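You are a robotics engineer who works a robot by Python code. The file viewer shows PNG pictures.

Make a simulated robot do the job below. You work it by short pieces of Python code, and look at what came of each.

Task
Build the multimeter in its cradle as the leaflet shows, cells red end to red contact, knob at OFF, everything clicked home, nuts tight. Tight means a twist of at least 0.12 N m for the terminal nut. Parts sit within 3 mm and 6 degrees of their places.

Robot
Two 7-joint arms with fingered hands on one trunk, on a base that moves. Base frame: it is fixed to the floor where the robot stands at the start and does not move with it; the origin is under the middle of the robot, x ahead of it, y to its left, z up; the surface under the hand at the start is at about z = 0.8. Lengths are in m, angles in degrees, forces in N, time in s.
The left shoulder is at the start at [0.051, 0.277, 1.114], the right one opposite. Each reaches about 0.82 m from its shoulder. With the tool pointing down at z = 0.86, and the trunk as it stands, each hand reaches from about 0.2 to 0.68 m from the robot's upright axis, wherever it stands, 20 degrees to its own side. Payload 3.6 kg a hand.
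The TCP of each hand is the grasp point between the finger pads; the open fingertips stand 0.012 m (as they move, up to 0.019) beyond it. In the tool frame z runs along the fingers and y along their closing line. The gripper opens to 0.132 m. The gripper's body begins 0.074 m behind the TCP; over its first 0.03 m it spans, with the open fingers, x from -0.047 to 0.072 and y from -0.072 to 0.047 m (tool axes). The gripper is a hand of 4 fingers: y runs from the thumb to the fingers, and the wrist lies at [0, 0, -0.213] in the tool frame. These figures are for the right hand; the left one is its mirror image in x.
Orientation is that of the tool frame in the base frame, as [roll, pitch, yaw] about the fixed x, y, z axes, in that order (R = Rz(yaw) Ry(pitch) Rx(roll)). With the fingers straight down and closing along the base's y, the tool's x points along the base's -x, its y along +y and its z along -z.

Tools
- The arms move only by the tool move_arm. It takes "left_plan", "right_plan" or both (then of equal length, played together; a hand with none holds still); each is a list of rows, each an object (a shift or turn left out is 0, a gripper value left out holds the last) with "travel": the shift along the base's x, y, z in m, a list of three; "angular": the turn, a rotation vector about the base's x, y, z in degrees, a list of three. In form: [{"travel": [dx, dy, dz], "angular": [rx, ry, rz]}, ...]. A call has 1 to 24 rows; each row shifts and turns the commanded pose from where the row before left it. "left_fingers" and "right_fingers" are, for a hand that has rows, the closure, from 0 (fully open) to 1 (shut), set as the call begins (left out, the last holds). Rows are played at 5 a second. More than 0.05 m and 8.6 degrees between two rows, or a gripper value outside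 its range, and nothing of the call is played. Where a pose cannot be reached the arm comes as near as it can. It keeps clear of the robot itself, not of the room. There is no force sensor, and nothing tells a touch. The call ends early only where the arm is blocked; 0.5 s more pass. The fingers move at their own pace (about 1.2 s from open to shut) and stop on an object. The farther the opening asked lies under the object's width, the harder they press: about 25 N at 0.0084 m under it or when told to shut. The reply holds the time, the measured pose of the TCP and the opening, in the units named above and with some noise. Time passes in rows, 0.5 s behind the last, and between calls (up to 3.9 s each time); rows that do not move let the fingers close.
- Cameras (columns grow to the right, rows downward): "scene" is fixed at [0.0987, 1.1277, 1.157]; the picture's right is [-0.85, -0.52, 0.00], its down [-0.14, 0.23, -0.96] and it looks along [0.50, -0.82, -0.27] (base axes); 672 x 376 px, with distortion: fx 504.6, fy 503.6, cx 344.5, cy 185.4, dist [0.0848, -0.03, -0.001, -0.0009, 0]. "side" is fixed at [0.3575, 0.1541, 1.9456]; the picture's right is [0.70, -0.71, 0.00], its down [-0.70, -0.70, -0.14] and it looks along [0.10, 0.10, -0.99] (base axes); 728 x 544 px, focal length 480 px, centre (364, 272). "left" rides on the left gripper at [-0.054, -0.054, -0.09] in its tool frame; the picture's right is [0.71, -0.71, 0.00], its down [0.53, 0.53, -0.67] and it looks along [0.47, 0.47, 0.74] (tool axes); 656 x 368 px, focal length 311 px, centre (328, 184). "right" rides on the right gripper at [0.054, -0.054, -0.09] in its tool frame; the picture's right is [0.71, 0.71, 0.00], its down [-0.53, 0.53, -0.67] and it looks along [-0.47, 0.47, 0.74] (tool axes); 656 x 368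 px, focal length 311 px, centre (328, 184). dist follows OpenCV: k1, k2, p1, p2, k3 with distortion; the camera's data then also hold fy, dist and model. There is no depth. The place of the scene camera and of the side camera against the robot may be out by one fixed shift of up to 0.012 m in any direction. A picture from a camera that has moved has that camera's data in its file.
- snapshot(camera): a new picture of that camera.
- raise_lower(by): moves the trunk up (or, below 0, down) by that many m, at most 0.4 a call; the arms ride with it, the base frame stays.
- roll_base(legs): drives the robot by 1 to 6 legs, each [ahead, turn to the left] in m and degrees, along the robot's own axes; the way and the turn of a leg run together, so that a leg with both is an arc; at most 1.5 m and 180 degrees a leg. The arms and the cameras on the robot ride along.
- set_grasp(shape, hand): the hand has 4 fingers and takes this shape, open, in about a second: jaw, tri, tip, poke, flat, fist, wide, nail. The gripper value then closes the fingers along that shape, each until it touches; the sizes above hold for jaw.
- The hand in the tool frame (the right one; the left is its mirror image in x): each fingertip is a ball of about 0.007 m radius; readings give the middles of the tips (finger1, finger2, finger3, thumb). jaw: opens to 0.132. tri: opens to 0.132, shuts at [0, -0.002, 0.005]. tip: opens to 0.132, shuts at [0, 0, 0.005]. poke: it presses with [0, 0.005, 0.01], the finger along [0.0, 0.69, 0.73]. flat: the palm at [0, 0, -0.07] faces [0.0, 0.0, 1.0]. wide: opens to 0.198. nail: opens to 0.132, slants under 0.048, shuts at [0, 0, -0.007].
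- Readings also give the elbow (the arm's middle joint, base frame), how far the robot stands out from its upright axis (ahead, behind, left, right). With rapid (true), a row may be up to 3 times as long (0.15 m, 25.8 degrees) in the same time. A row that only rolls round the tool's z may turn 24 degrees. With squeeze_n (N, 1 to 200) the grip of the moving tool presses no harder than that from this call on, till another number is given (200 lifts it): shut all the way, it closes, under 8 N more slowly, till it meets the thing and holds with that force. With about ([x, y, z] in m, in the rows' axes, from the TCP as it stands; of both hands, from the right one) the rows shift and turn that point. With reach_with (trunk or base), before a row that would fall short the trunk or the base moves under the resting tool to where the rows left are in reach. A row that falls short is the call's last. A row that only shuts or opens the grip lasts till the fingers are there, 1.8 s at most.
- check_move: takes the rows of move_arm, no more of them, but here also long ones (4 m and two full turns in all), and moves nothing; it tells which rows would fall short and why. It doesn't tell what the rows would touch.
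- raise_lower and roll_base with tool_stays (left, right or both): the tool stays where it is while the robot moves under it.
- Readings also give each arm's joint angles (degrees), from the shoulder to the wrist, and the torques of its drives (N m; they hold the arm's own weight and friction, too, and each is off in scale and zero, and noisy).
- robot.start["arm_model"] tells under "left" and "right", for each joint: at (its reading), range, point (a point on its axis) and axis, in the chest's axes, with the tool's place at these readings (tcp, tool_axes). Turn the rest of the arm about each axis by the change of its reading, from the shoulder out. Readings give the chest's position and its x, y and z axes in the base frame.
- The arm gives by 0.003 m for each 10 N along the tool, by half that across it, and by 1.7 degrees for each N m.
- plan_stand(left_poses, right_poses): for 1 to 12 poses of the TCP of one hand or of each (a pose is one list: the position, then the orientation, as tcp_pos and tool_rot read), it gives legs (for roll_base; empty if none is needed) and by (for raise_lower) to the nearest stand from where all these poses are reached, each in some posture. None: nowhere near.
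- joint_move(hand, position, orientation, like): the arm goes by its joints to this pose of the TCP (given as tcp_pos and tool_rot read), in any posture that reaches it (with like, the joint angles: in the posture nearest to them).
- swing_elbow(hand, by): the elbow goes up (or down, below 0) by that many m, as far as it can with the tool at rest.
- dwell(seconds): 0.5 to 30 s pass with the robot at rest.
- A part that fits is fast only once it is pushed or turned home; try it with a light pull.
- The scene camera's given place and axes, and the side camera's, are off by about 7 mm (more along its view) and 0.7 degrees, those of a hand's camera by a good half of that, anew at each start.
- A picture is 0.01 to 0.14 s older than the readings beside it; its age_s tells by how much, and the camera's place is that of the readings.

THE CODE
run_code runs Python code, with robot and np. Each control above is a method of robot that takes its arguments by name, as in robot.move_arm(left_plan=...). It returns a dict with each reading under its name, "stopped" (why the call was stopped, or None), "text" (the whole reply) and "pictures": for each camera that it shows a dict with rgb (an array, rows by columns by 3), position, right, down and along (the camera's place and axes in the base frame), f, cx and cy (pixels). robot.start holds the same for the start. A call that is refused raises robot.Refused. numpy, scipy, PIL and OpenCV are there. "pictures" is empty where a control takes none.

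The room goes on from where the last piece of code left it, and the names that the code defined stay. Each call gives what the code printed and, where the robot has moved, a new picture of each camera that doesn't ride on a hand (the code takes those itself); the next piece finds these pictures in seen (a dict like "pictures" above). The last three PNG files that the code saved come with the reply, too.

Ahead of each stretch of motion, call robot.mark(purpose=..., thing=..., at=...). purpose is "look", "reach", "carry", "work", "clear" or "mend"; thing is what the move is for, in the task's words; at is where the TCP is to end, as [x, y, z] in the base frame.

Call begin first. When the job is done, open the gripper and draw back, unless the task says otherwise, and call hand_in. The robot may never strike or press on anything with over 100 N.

Request:
begin()

```text
The code runs in /workdir/runs/start0.
t: 0.0
left_tcp_pos: [0.4098, 0.2456, 1.0707]
left_tool_rot: [180.0, 0.0, 179.9]
left_opening: 0.1319
left_shape: jaw
left_fingertips: [[-0.073, 0.0, 0.0047], [0.0002, 0.0735, 0.0047], [0.0733, 0.0, 0.0051], [0.0, -0.0732, 0.0053]]
left_joint angles: [83.0, 61.9, -42.1, 108.6, -74.7, 115.2, -21.2]
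left_joint torques: [12.66, 4.66, 5.41, 0.06, -0.08, -0.05, -0.03]
left_elbow: [0.2901, 0.4778, 1.1537]
right_tcp_pos: [0.3428, -0.0914, 1.0941]
right_tool_rot: [-180.0, -0.1, -180.0]
right_opening: 0.1319
right_shape: jaw
right_fingertips: [[0.0715, -0.0008, 0.0049], [0.0, 0.0716, 0.0055], [-0.0721, -0.0008, 0.0054], [0.0003, -0.0733, 0.005]]
right_joint angles: [96.3, 39.1, -45.4, 109.9, 110.4, -113.9, 7.5]
right_joint torques: [11.21, 4.22, 7.78, -1.53, -0.03, -0.04, -0.07]
right_elbow: [0.348, -0.3522, 1.1813]
trunk travel left (down, up): [-0.375, 0.301]
robot x, y, heading: [-0.0017, -0.0009, -0.2]
stands out: [0.491, 0.25, 0.549, 0.419]
chest position: [0.0112, -0.0005, 1.098]
chest axes: [[0.9987, 0.0, -0.0502], [0.0, 1.0, 0.0], [0.0502, 0.0, 0.9987]]
at 0 s; pictures: scene, side
```

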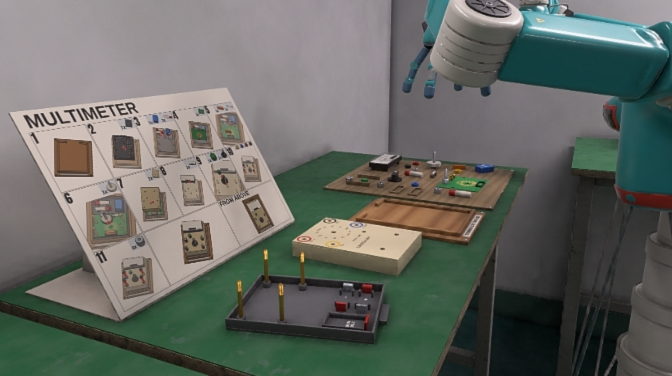

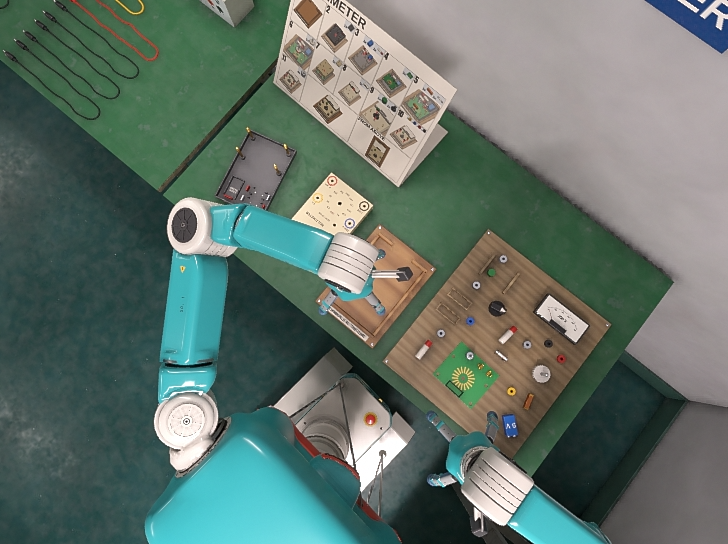

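```python
import numpy as np, cv2
from PIL import Image
print(robot.start.keys())
P={}
for c in ['scene','side','left','right']:
    r=robot.snapshot(camera=c)
    P[c]=r['pictures'][c]
    print(c,{k:v for k,v in P[c].items() if k!='rgb'})
Image.fromarray(P['left']['rgb']).resize((1312,736),Image.LANCZOS).save('l.png')
Image.fromarray(P['right']['rgb']).resize((1312,736),Image.LANCZOS).save('r.png')
Image.fromarray(P['scene']['rgb'][80:330,0:310]).resize((1550,1250),Image.LANCZOS).save('s.png')
print(robot.start['arm_model'])
```

```text
dict_keys(['stopped', 'text', 't', 'left_tcp_pos', 'left_tool_rot', 'left_opening', 'left_shape', 'left_fingertips', 'left_joint angles', 'left_joint torques', 'left_elbow', 'right_tcp_pos', 'right_tool_rot', 'right_opening', 'right_shape', 'right_fingertips', 'right_joint angles', 'right_joint torques', 'right_elbow', 'trunk travel left (down, up)', 'robot x, y, heading', 'stands out', 'chest position', 'chest axes', 'pictures', 'arm_model'])
scene {'position': array([0.0987, 1.1277, 1.157 ]), 'right': array([-0.8516, -0.5242,  0.    ]), 'down': array([-0.1429,  0.2321, -0.9621]), 'along': array([ 0.5044, -0.8193, -0.2726]), 'f': 504.6, 'cx': 344.5, 'cy': 185.4, 'fy': 503.6, 'dist': array([ 0.0848, -0.03  , -0.001 , -0.0009,  0.    ]), 'model': 'radial', 'age_s': 0.048}
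side {'position': array([0.3575, 0.1541, 1.9456]), 'right': array([ 0.7039, -0.7103,  0.    ]), 'down': array([-0.703 , -0.6966, -0.1432]), 'along': array([ 0.1017,  0.1008, -0.9897]), 'f': 480.1, 'cx': 364.0, 'cy': 272.0, 'age_s': 0.077}
left {'position': array([0.4636, 0.1923, 1.1613]), 'right': array([-0.7073, -0.7069, -0.0013]), 'down': array([-0.5256,  0.5248,  0.6696]), 'along': array([-0.4727,  0.4743, -0.7427]), 'f': 311.0, 'cx': 328.0, 'cy': 184.0, 'age_s': 0.02}
right {'position': array([ 0.2879, -0.1473,  1.1866]), 'right': array([-7.076e-01,  7.066e-01,  3.000e-04]), 'down': array([0.5255, 0.526 , 0.6687]), 'along': array([ 0.4724,  0.4733, -0.7436]), 'f': 311.0, 'cx': 328.0, 'cy': 184.0, 'age_s': 0.02}
{'left': {'at': [82.99, 61.92, -42.09, 108.57, -74.73, 115.21, -21.22], 'range': [[-66.0, 170.0], [-23.0, 147.0], [-147.0, 147.0], [2.0, 144.0], [-164.0, 164.0], [-115.0, 115.0], [-172.0, 172.0]], 'point': [[0.0189, 0.2146, 0.0015], [0.0388, 0.2774, 0.0184], [0.1048, 0.3427, 0.0301], [0.275, 0.476, 0.0724], [0.3278, 0.4115, 0.1214], [0.3875, 0.2463, 0.2079], [0.3903, 0.2462, 0.153]], 'axis': [[0.0003, -0.9553, -0.2955], [0.1212, -0.2933, 0.9483], [-0.7049, -0.698, -0.1259], [0.4374, -0.2882, -0.8518], [-0.3048, 0.8437, -0.4419], [0.9314, 0.361, 0.0469], [-0.0504, 0.0002, 0.9987]], 'slides': [False, False, False, False, False, False, False], 'tcp': [0.3982, 0.2462, -0.0047], 'tool_axes': [[-0.9987, 0.001, -0.0504], [0.0011, 1.0, -0.0001], [0.0504, -0.0002, -0.9987]]}, 'right': {'at': [96.33, 39.09, -45.43, 109.92, 110.44, -113.87, 7.47], 'range': [[-66.0, 170.0], [-23.0, 147.0], [-147.0, 147.0], [2.0, 144.0], [-164.0, 164.0], [-115.0, 115.0], [-172.0, 172.0]], 'point': [[0.0189, -0.2146, 0.0015], [0.0388, -0.276, 0.0228], [0.1251, -0.3066, 0.0423], [0.3319, -0.3531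, 0.1025], [0.3462, -0.2701, 0.1499], [0.319, -0.0925, 0.2279], [0.3218, -0.0925, 0.173]], 'axis': [[-0.0003, -0.9553, 0.2955], [0.1112, -0.2937, -0.9494], [0.9219, -0.3262, 0.2089], [-0.3396, -0.4214, 0.8409], [-0.139, 0.9067, 0.3982], [0.9903, 0.1299, 0.0498], [0.0502, 0.0001, -0.9987]], 'slides': [False, False, False, False, False, False, False], 'tcp': [0.3297, -0.0925, 0.0153], 'tool_axes': [[-0.9987, 0.0001, -0.0502], [0.0001, 1.0, 0.0001], [0.0502, 0.0001, -0.9987]]}}
at 0 s; pictures: l.png, r.png, s.png
```

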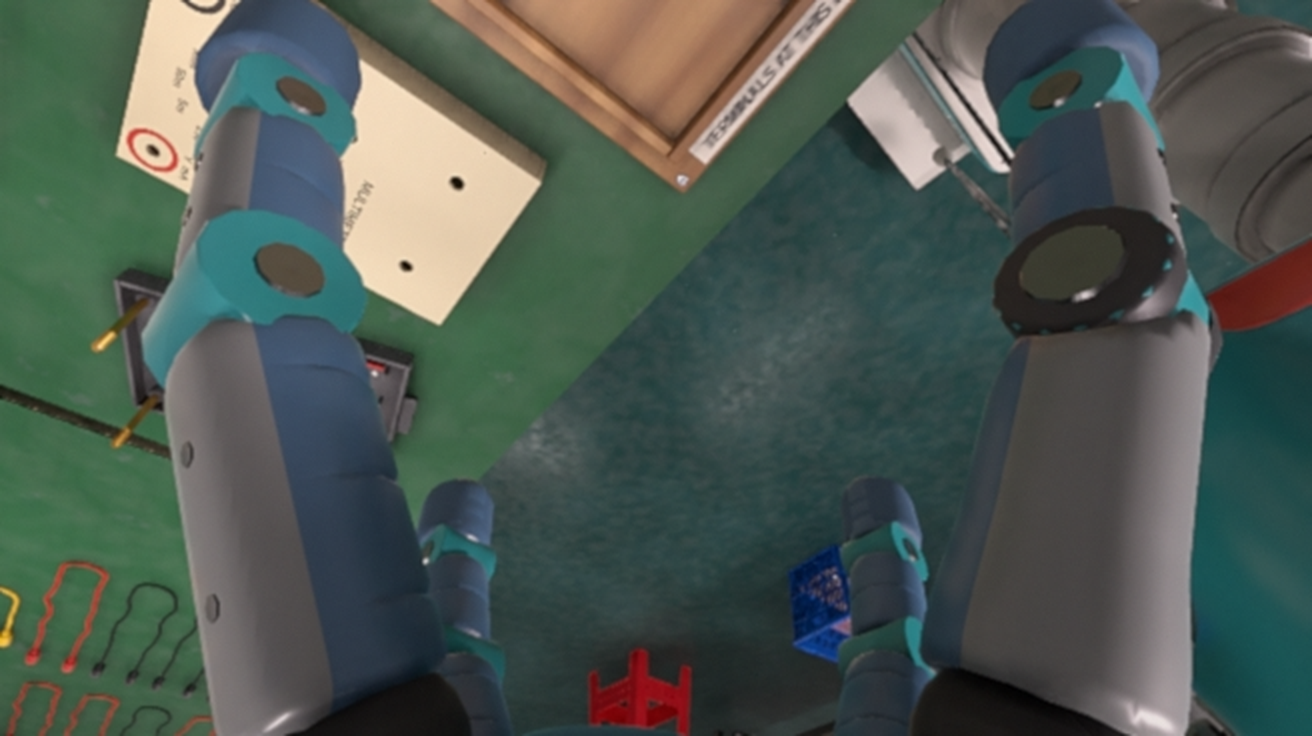

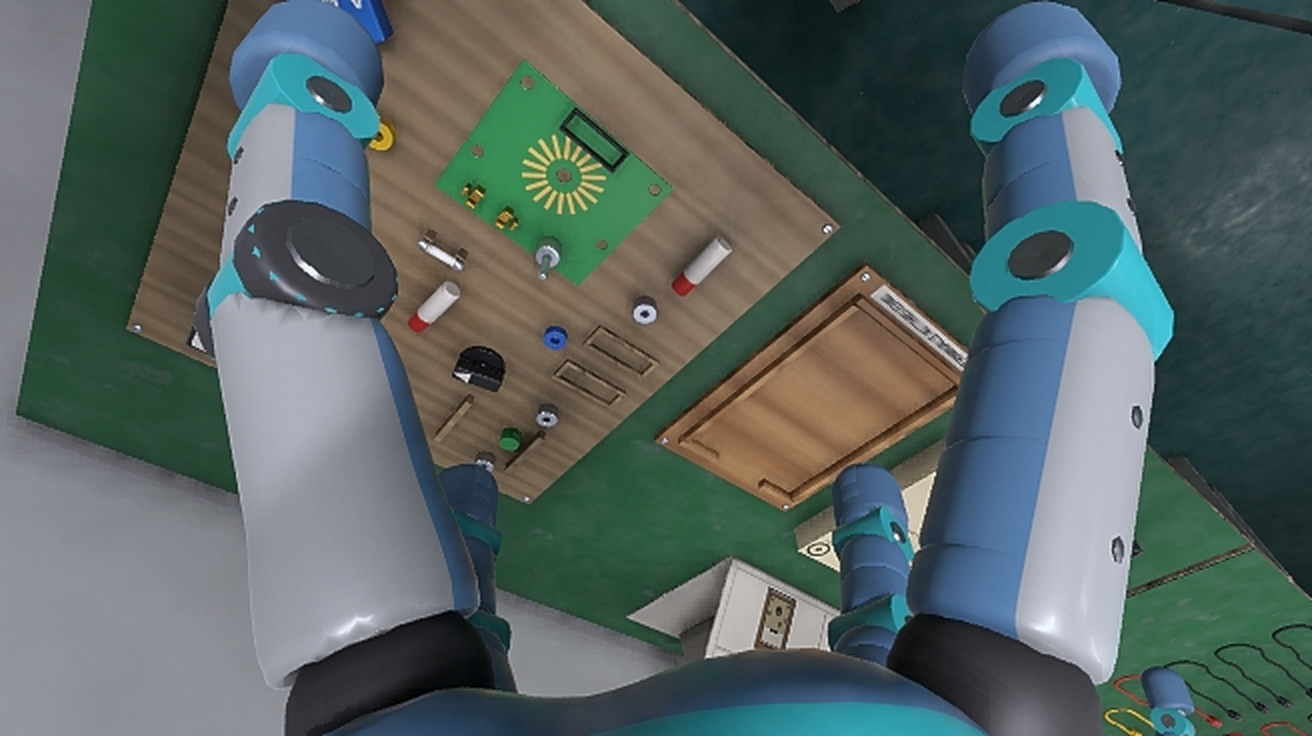

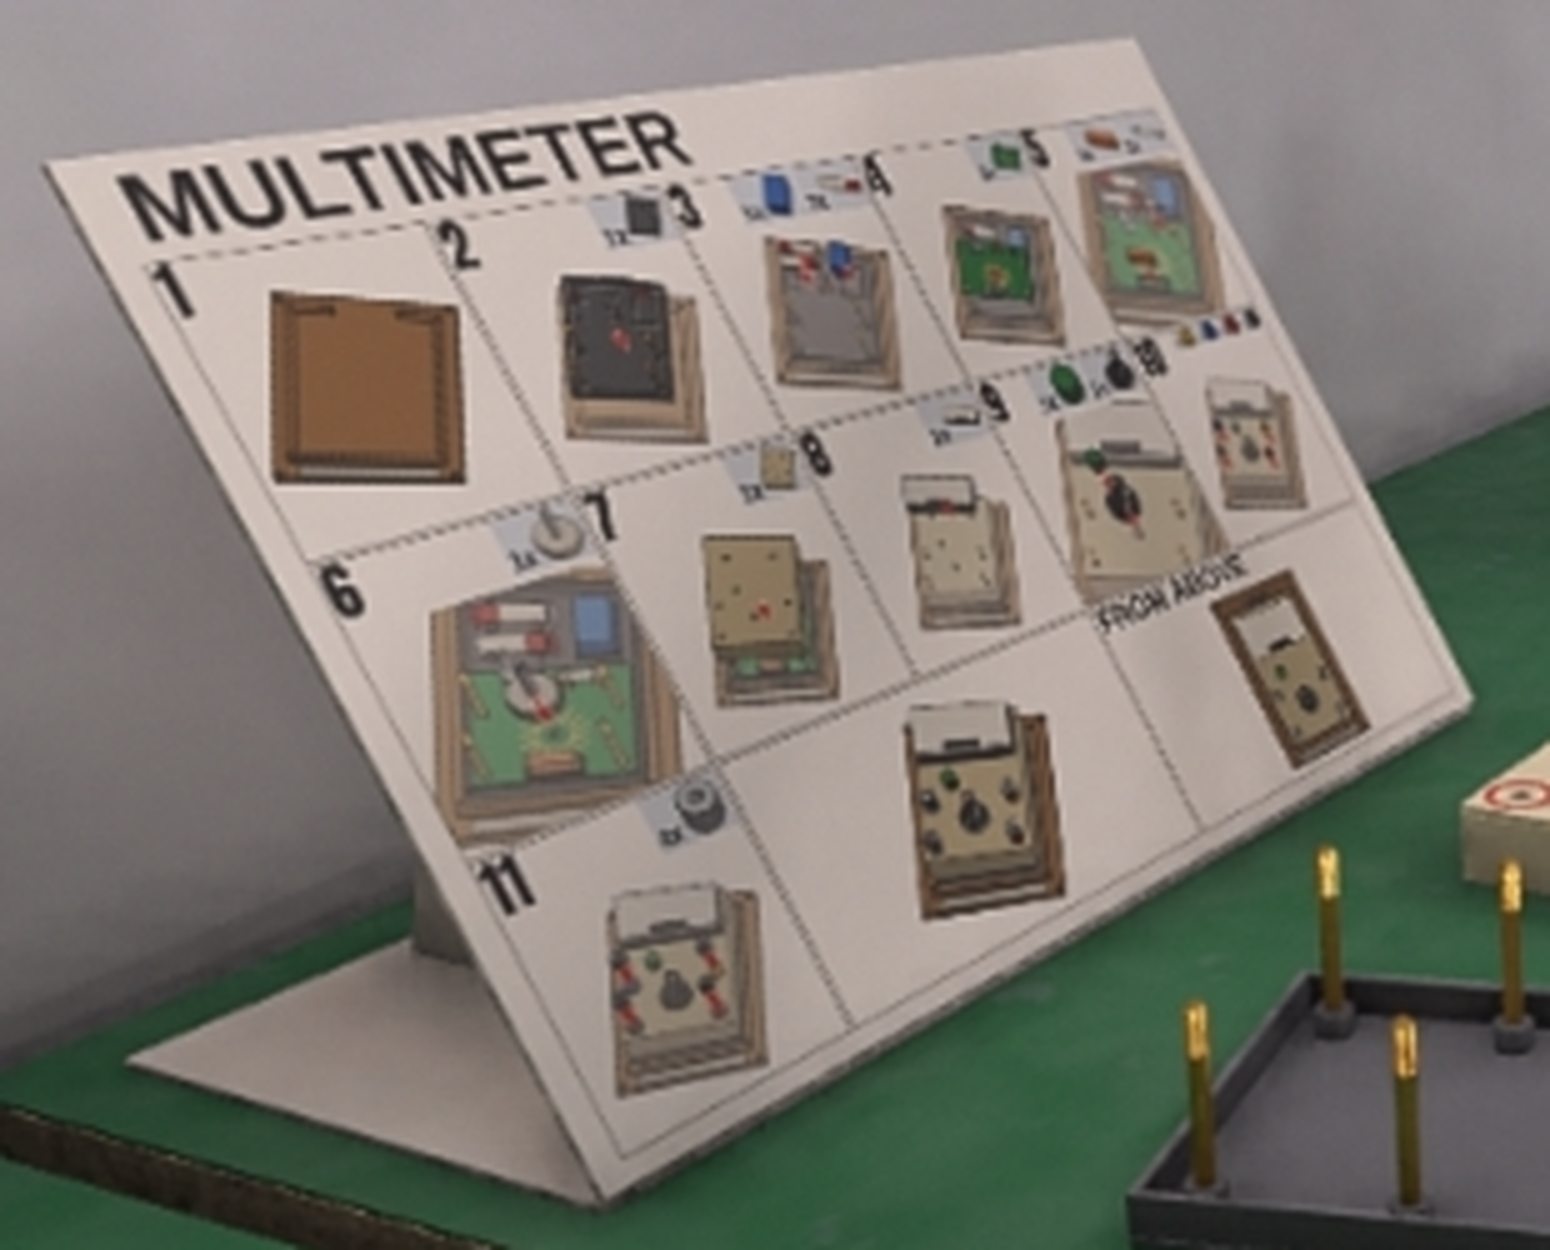

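```python
def snap(c,n=1):
    acc=None
    for i in range(n):
        p=robot.snapshot(camera=c)['pictures'][c]
        acc=p['rgb'].astype(float) if acc is None else acc+p['rgb']
    p=dict(p); p['rgb']=np.clip(acc/n+0.5,0,255).astype(np.uint8)
    return p
def crop(p,x0,y0,x1,y1,s,fn,grid=0):
    im=Image.fromarray(p['rgb'][y0:y1,x0:x1]).resize((int((x1-x0)*s),int((y1-y0)*s)),Image.BICUBIC)
    if grid:
        from PIL import ImageDraw
        d=ImageDraw.Draw(im)
        for x in range((x0//grid+1)*grid,x1,grid):
            d.line([((x-x0+.5)*s,0),((x-x0+.5)*s,8)],fill=(255,255,0)); d.text(((x-x0+.5)*s+2,8),str(x),fill=(255,255,0))
        for y in range((y0//grid+1)*grid,y1,grid):
            d.line([(0,(y-y0+.5)*s),(8,(y-y0+.5)*s)],fill=(255,255,0)); d.text((10,(y-y0+.5)*s-5),str(y),fill=(255,255,0))
    im.save(fn)
for c in ['scene','side','left','right']:
    P[c]=snap(c,8)
P0=dict(P)
crop(P['side'],380,220,620,470,6,'a.png',20)
crop(P['side'],205,115,445,355,6,'b.png',20)
crop(P['scene'],210,140,530,350,5,'c.png',20)
print(robot.snapshot(camera='side')['t'])
```

```text
Traceback (most recent call last):
  File "code2", line 25, in <module>
    print(robot.snapshot(camera='side')['t'])
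          ~~~~~~~~~~~~~~~~~~~~~~~~~~~~~^^^^^
KeyError: 't'
at 0 s; pictures: a.png, b.png, c.png
```

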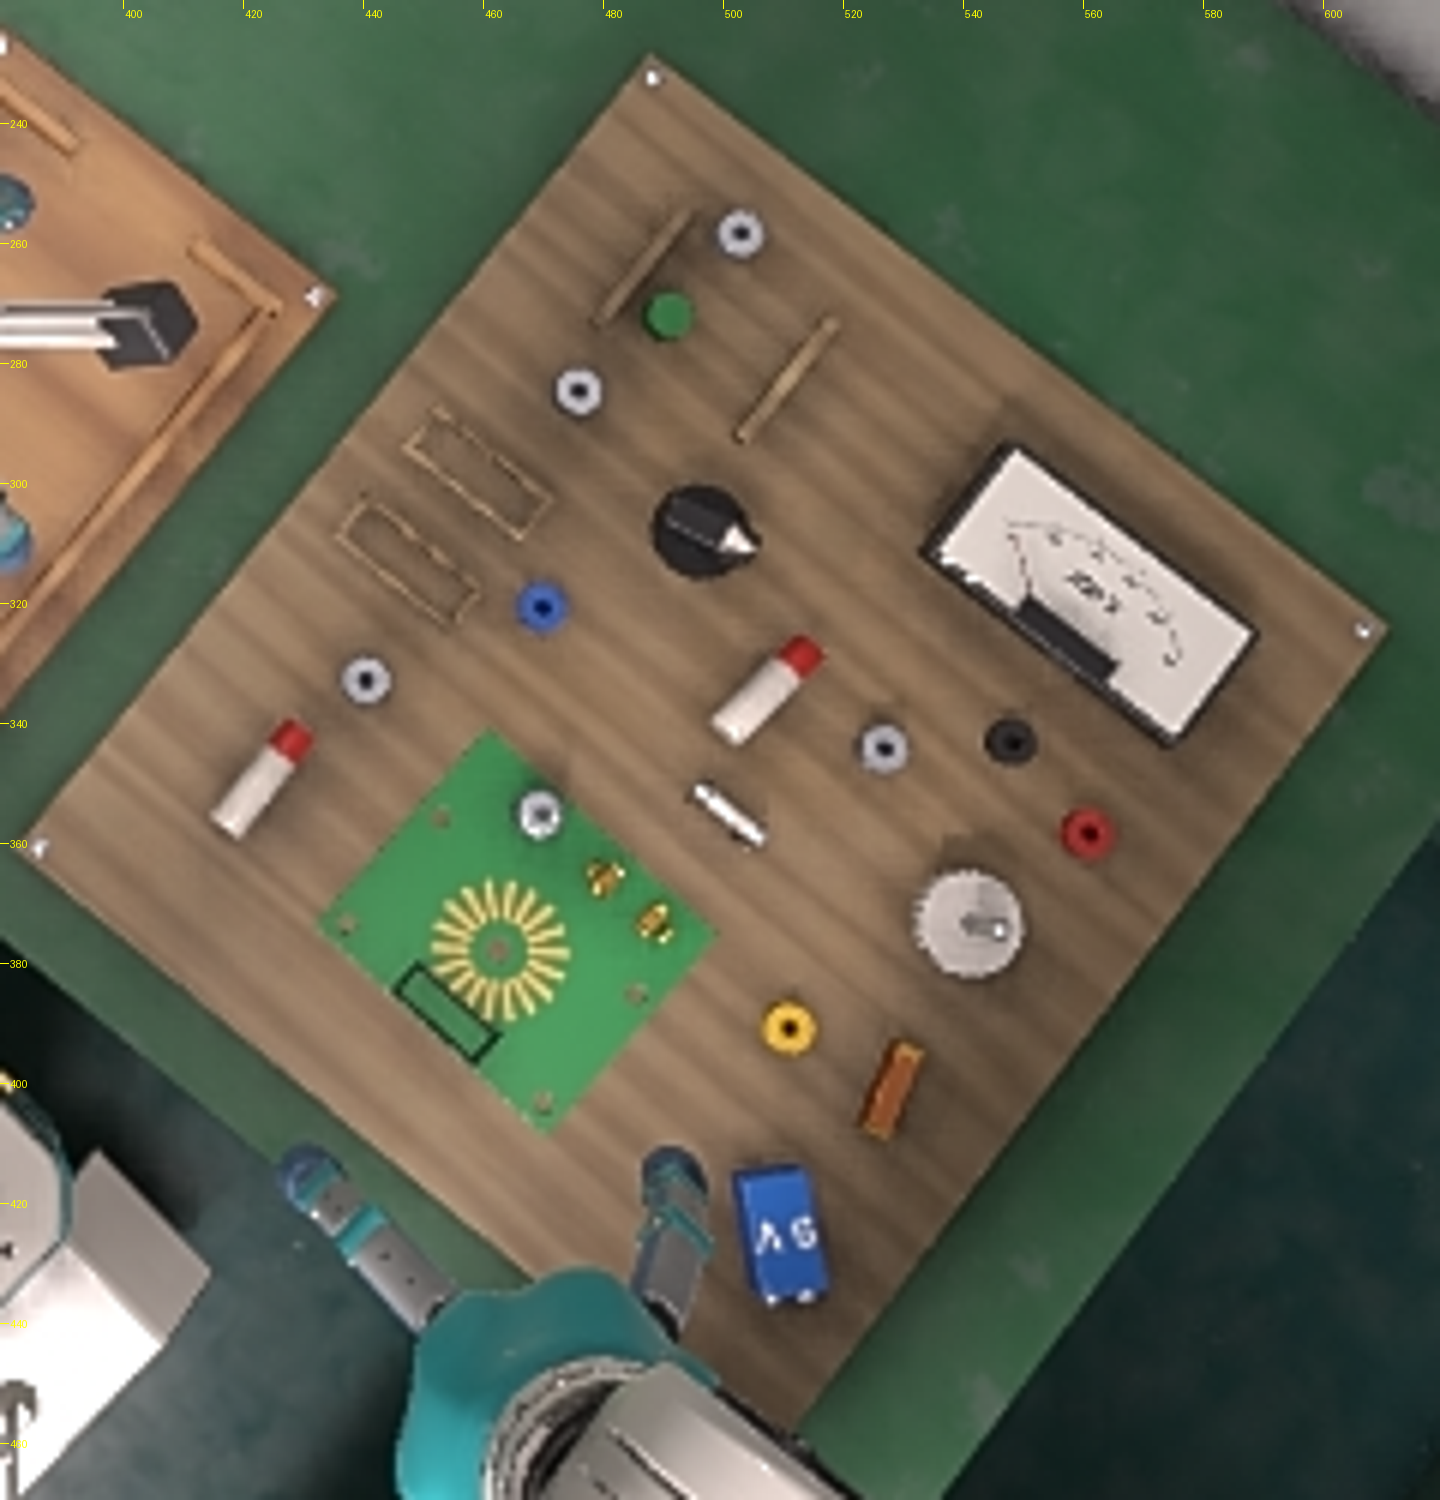

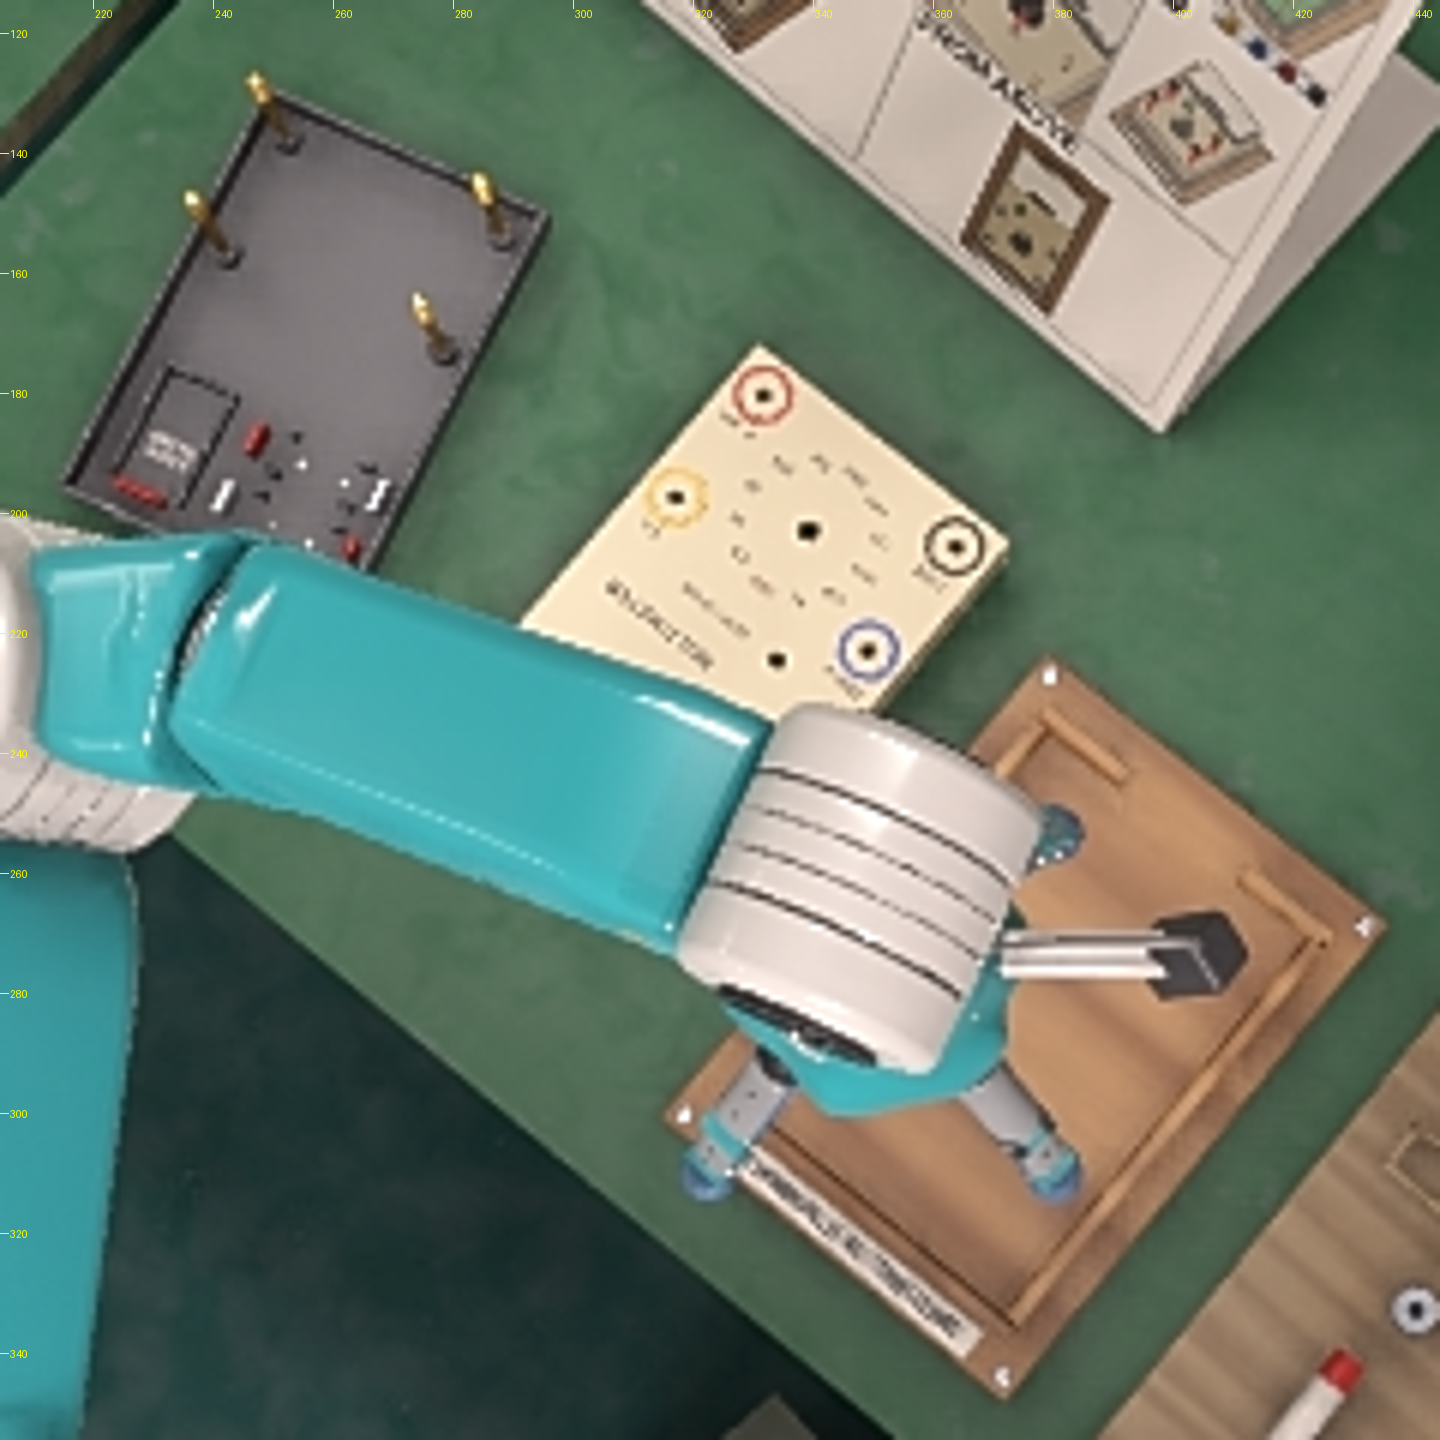

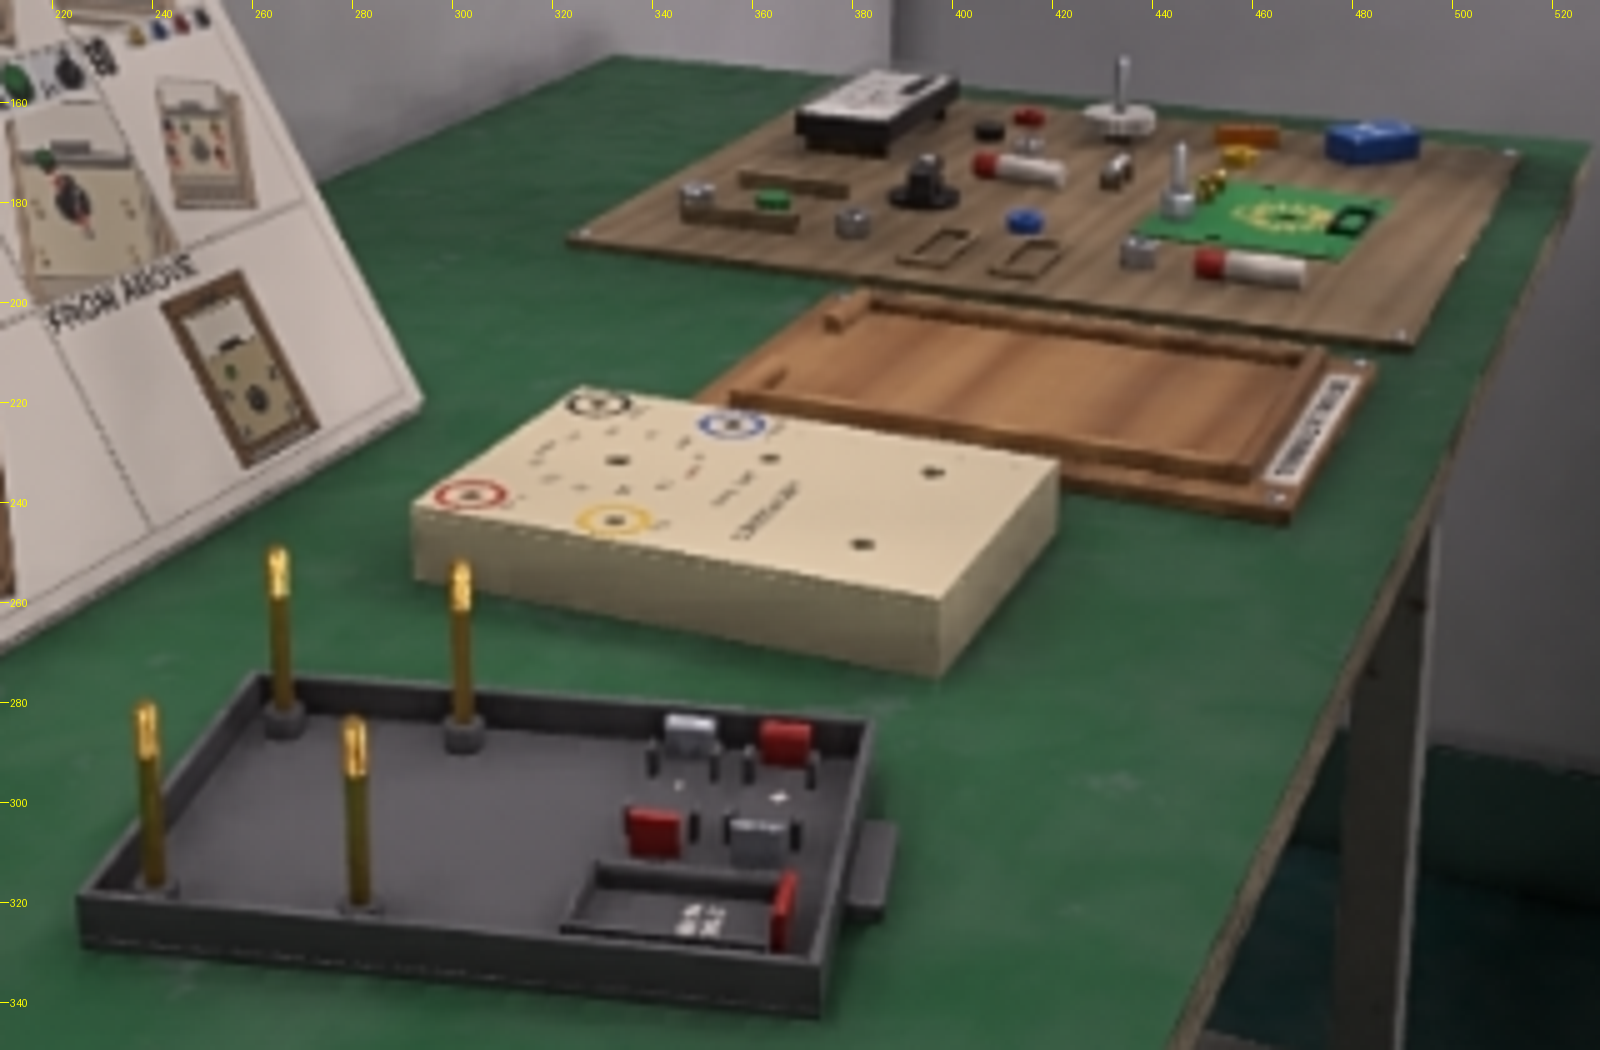

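```python
import time
from scipy.spatial.transform import Rotation as Rot
from scipy.optimize import least_squares
from PIL import ImageDraw
np.set_printoptions(precision=4,suppress=True,linewidth=160)
def camR(p):
    M=np.stack([p['right'],p['down'],p['along']],1).astype(float)
    U,_,Vt=np.linalg.svd(M); return U@Vt
def proj(p,X):
    X=np.asarray(X,float); Y=(X-p['position'])@camR(p)
    x=Y[...,0]/Y[...,2]; y=Y[...,1]/Y[...,2]
    if 'dist' in p:
        k1,k2,p1,p2,k3=p['dist']; r2=x*x+y*y; d=1+k1*r2+k2*r2*r2+k3*r2**3
        x,y=x*d+2*p1*x*y+p2*(r2+2*x*x), y*d+p1*(r2+2*y*y)+2*p2*x*y
    return np.stack([x*p['f']+p['cx'],y*p.get('fy',p['f'])+p['cy']],-1)
def ray(p,uv):
    uv=np.asarray(uv,float)
    x=(uv[...,0]-p['cx'])/p['f']; y=(uv[...,1]-p['cy'])/p.get('fy',p['f'])
    if 'dist' in p:
        k1,k2,p1,p2,k3=p['dist']; x0,y0=x,y
        for i in range(10):
            r2=x*x+y*y; d=1+k1*r2+k2*r2*r2+k3*r2**3
            x,y=(x0-2*p1*x*y-p2*(r2+2*x*x))/d,(y0-p1*(r2+2*y*y)-2*p2*x*y)/d
    d=np.stack([x,y,np.ones_like(x)],-1)@camR(p).T
    return d/np.linalg.norm(d,axis=-1,keepdims=True)
def onz(p,uv,z):
    d=ray(p,uv); t=(z-p['position'][2])/d[...,2]
    return p['position']+d*np.asarray(t)[...,None]
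def tri(obs):
    A=np.zeros((3,3));b=np.zeros(3)
    for p,uv in obs:
        d=ray(p,uv); M=np.eye(3)-np.outer(d,d); A+=M;b+=M@p['position']
    X=np.linalg.solve(A,b)
    return X,[np.round(proj(p,X)-uv,1) for p,uv in obs]
def warp(p,O,U,V,w,h,res):
    i,j=np.meshgrid(np.arange(w),np.arange(h))
    X=np.array(O)+i[...,None]*res*np.array(U)+j[...,None]*res*np.array(V)
    uv=proj(p,X).astype(np.float32)
    dep=(X-p['position'])@p['along']; uv[dep<0.005]=-100
    return cv2.remap(p['rgb'],uv[...,0],uv[...,1],cv2.INTER_CUBIC)
def ortho(p,c,z,half,res,fn=None,step=0.02):
    # up = +x, left = +y
    n=int(round(2*half/res))+1
    im=Image.fromarray(warp(p,[c[0]+half,c[1]+half,z],[0,-1,0],[-1,0,0],n,n,res))
    d=ImageDraw.Draw(im)
    for k in range(int(np.ceil((c[0]-half)/step)),int(np.floor((c[0]+half)/step))+1):
        v=(c[0]+half-k*step)/res; d.line([(0,v),(10,v)],fill=(255,255,0)); d.text((12,v-5),'%.3f'%(k*step),fill=(255,255,0))
    for k in range(int(np.ceil((c[1]-half)/step)),int(np.floor((c[1]+half)/step))+1):
        u=(c[1]+half-k*step)/res; d.line([(u,0),(u,10)],fill=(255,255,0)); d.text((u-12,12),'%.3f'%(k*step),fill=(255,255,0))
    if fn: im.save(fn)
    return im
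def cp(x0,y0,s): return lambda x,y:(x0+(x+.5)/s-.5,y0+(y+.5)/s-.5)
A=cp(380,220,6);B=cp(205,115,6);C=cp(210,140,5);R2=cp(0,0,2)
for n,o in dict(
 tray_nl=[(P['side'],A(40,848)),(P['scene'],C(1402,336)),(P['right'],R2(827,229))],
 tray_fl=[(P['side'],A(652,77)),(P['scene'],C(586,233)),(P['right'],R2(527,498))],
 tray_fr=[(P['side'],A(1363,630)),(P['right'],R2(137,328))],
 cr_nr=[(P['side'],B(1003,1377)),(P['scene'],C(1360,363)),(P['right'],R2(865,277))],
 cr_nl=[(P['side'],B(684,1114)),(P['scene'],C(1277,497)),(P['left'],R2(683,180))],
 cr_fr=[(P['side'],B(1364,926)),(P['scene'],C(848,293)),(P['right'],R2(665,440))],
 cr_fl=[(P['side'],B(1049,676)),(P['right'],R2(785,507))],
 red=[(P['side'],B(763,396)),(P['scene'],C(470,495)),(P['left'],R2(153,150))],
 blk=[(P['side'],B(955,547)),(P['scene'],C(598,403)),(P['right'],R2(820,549))],
 post1=[(P['side'],B(254,80)),(P['scene'],C(146,705))],
 post2=[(P['side'],B(480,180)),(P['scene'],C(277,549))],
 post3=[(P['side'],B(192,197)),(P['scene'],C(354,719))],
 post4=[(P['side'],B(419,300)),(P['scene'],C(461,563))],
 ).items():
    print(n,*tri(o))
ortho(P['side'],(0.52,0.27),0.805,0.45,0.0006,'a.png',0.05)
```

```text
tray_nl [0.3639 0.0855 0.8144] [array([ 0.7, -0.4]), array([5.1, 1.9]), array([-3.9,  6.1])]
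tray_fl [0.7565 0.1281 0.8091] [array([-0.7, -1.5]), array([3.1, 2.7]), array([-2.6,  3.4])]
tray_fr [ 0.7888 -0.2231  0.8046] [array([-1. , -0.6]), array([-2.1, -0.3])]
cr_nr [0.367  0.1363 0.8159] [array([ 0.6, -0.1]), array([5. , 2.2]), array([-3.9,  6. ])]
cr_nl [0.3495 0.2971 0.822 ] [array([-0.3,  0.3]), array([ 4.7, -0.8]), array([-7.1, -3.9])]
cr_fr [0.593  0.1615 0.8138] [array([-0.6, -0.5]), array([3.4, 2.9]), array([-3. ,  4.5])]
cr_fl [0.5754 0.3226 0.8061] [array([-1.6,  0.6]), array([-1.9,  0.5])]
red [0.5699 0.4821 0.8348] [array([-2.5,  0.4]), array([3.7, 1.5]), array([-12.1,  -6.3])]
blk [0.5833 0.3833 0.832 ] [array([-1.4, -0.2]), array([3.3, 3. ]), array([-3. ,  3.5])]
post1 [0.5171 0.7031 0.8683] [array([-0.1,  0.5]), array([-0.8, -0.3])]
post2 [0.552  0.6104 0.8686] [array([-0.,  0.]), array([-0., -0.])]
post3 [0.4663 0.6843 0.8695] [array([-0.1,  0.6]), array([-1.1, -0.3])]
post4 [0.5007 0.5915 0.8689] [array([-0. ,  0.2]), array([-0.3, -0.1])]
at 0 s; pictures: a.png
```

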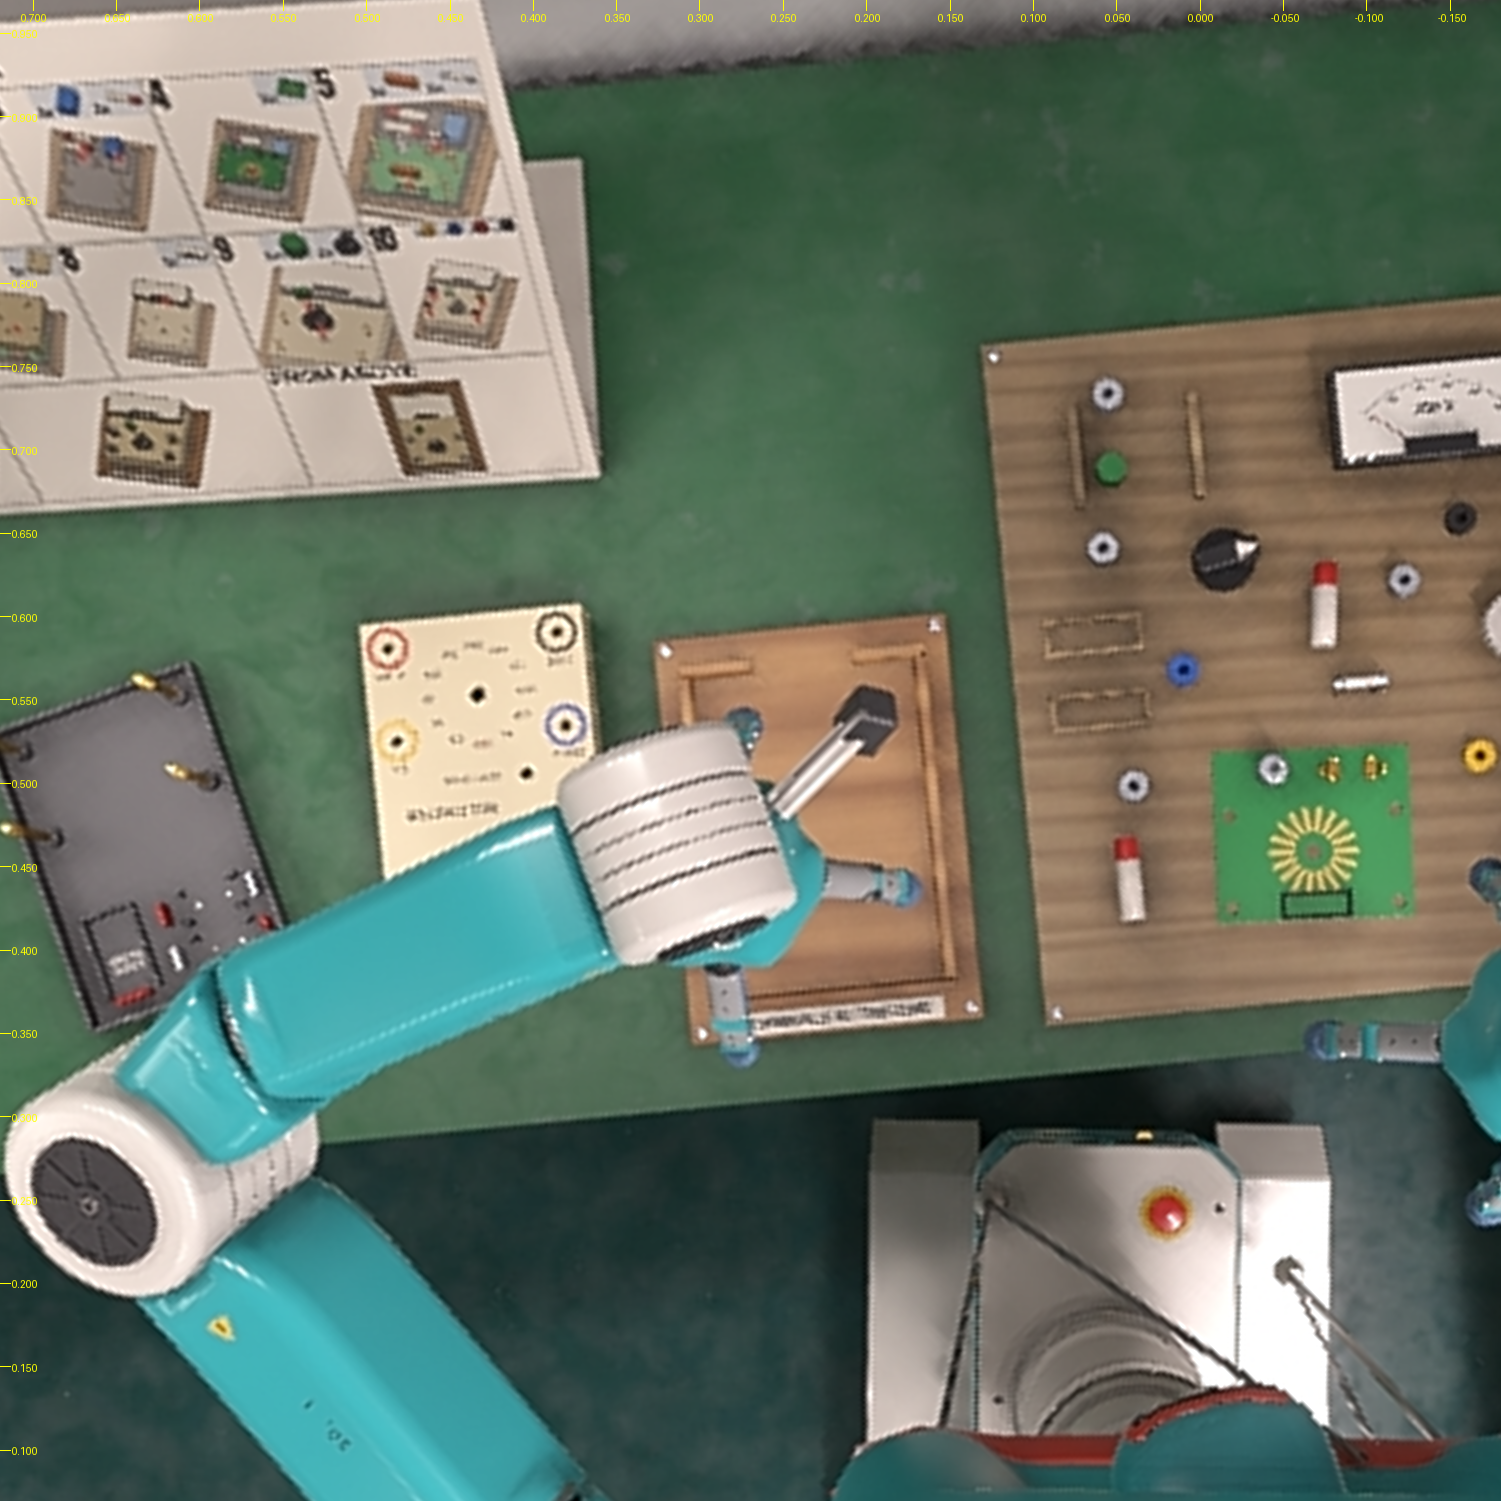

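```python
r=robot.snapshot(camera='right'); print(r.keys(), r['text'])
for i in range(5):
    p=robot.snapshot(camera='right')['pictures']['right']; print(p['position'],p['along'])
dn=[180,0,180]
tray=[[0.735,0.056,0.82],[0.725,-0.14,0.83],[0.65,-0.21,0.82],[0.42,-0.22,0.82],[0.44,0.04,0.82]]
cr=[[0.55,0.28,0.83],[0.40,0.27,0.95],[0.40,0.18,0.85],[0.55,0.28,0.95]]
lf=[[0.45,0.63,0.82],[0.5,0.43,0.82],[0.47,0.23,0.82],[0.47,0.23,0.95]]
for name,L,Rr in [('all',lf,tray+cr),('right only',None,tray+cr),('left only',lf,None),('left+tray',lf+[tray[0],tray[4]],None)]:
    kw={}
    if L: kw['left_poses']=[p+dn for p in L]
    if Rr: kw['right_poses']=[p+dn for p in Rr]
    try: print(name,robot.plan_stand(**kw)['text'])
    except Exception as e: print(name,e)
print(robot.check_move(left_plan=[{'travel':[0.04,0.385,-0.25],'angular':[0,0,0]}])['text'])
print(robot.check_move(right_plan=[{'travel':[0.13,0.32,-0.25],'angular':[0,0,0]}])['text'])
Image.fromarray(P['scene']['rgb']).resize((1680,940),Image.BICUBIC).point(lambda v:int(255*(v/255)**0.6)).save('a.png')
```

```text
dict_keys(['stopped', 'text', 'taken', 'pictures']) taken
[ 0.2879 -0.1473  1.1866] [ 0.4724  0.4733 -0.7436]
[ 0.2879 -0.1473  1.1866] [ 0.4724  0.4733 -0.7436]
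[ 0.2879 -0.1473  1.1866] [ 0.4724  0.4733 -0.7436]
[ 0.2879 -0.1473  1.1866] [ 0.4724  0.4733 -0.7436]
[ 0.2879 -0.1473  1.1866] [ 0.4724  0.4733 -0.7436]
all legs: [[0.0, 56.3], [0.2704, 0.0], [0.0, -41.3]]
by: 0.1
right only legs: [[0.0, 63.4], [0.1677, 0.0], [0.0, -33.4]]
by: 0.0
left only legs: [[0.075, 0.0]]
by: 0.0
left+tray legs: [[0.15, 0.0], [0.0, -15.0]]
by: 0.0
every row is in reach
left fingertips at the last pose, as now bent (base frame): [[0.522, 0.631, 0.818], [0.449, 0.704, 0.818], [0.376, 0.631, 0.818], [0.449, 0.558, 0.818]]
right hand would fall short: row 1 (row 1: the arm would meet the robot's body; short by 0.131 m and 0.0 degrees; no clear posture reaches the last pose from here; with reach_with the robot looks for a place from which the rows are in reach)
right fingertips at the last pose, as now bent (base frame): [[0.399, 0.228, 0.841], [0.471, 0.3, 0.841], [0.543, 0.227, 0.841], [0.471, 0.155, 0.841]]
at 0 s; pictures: scene, side, a.png
```

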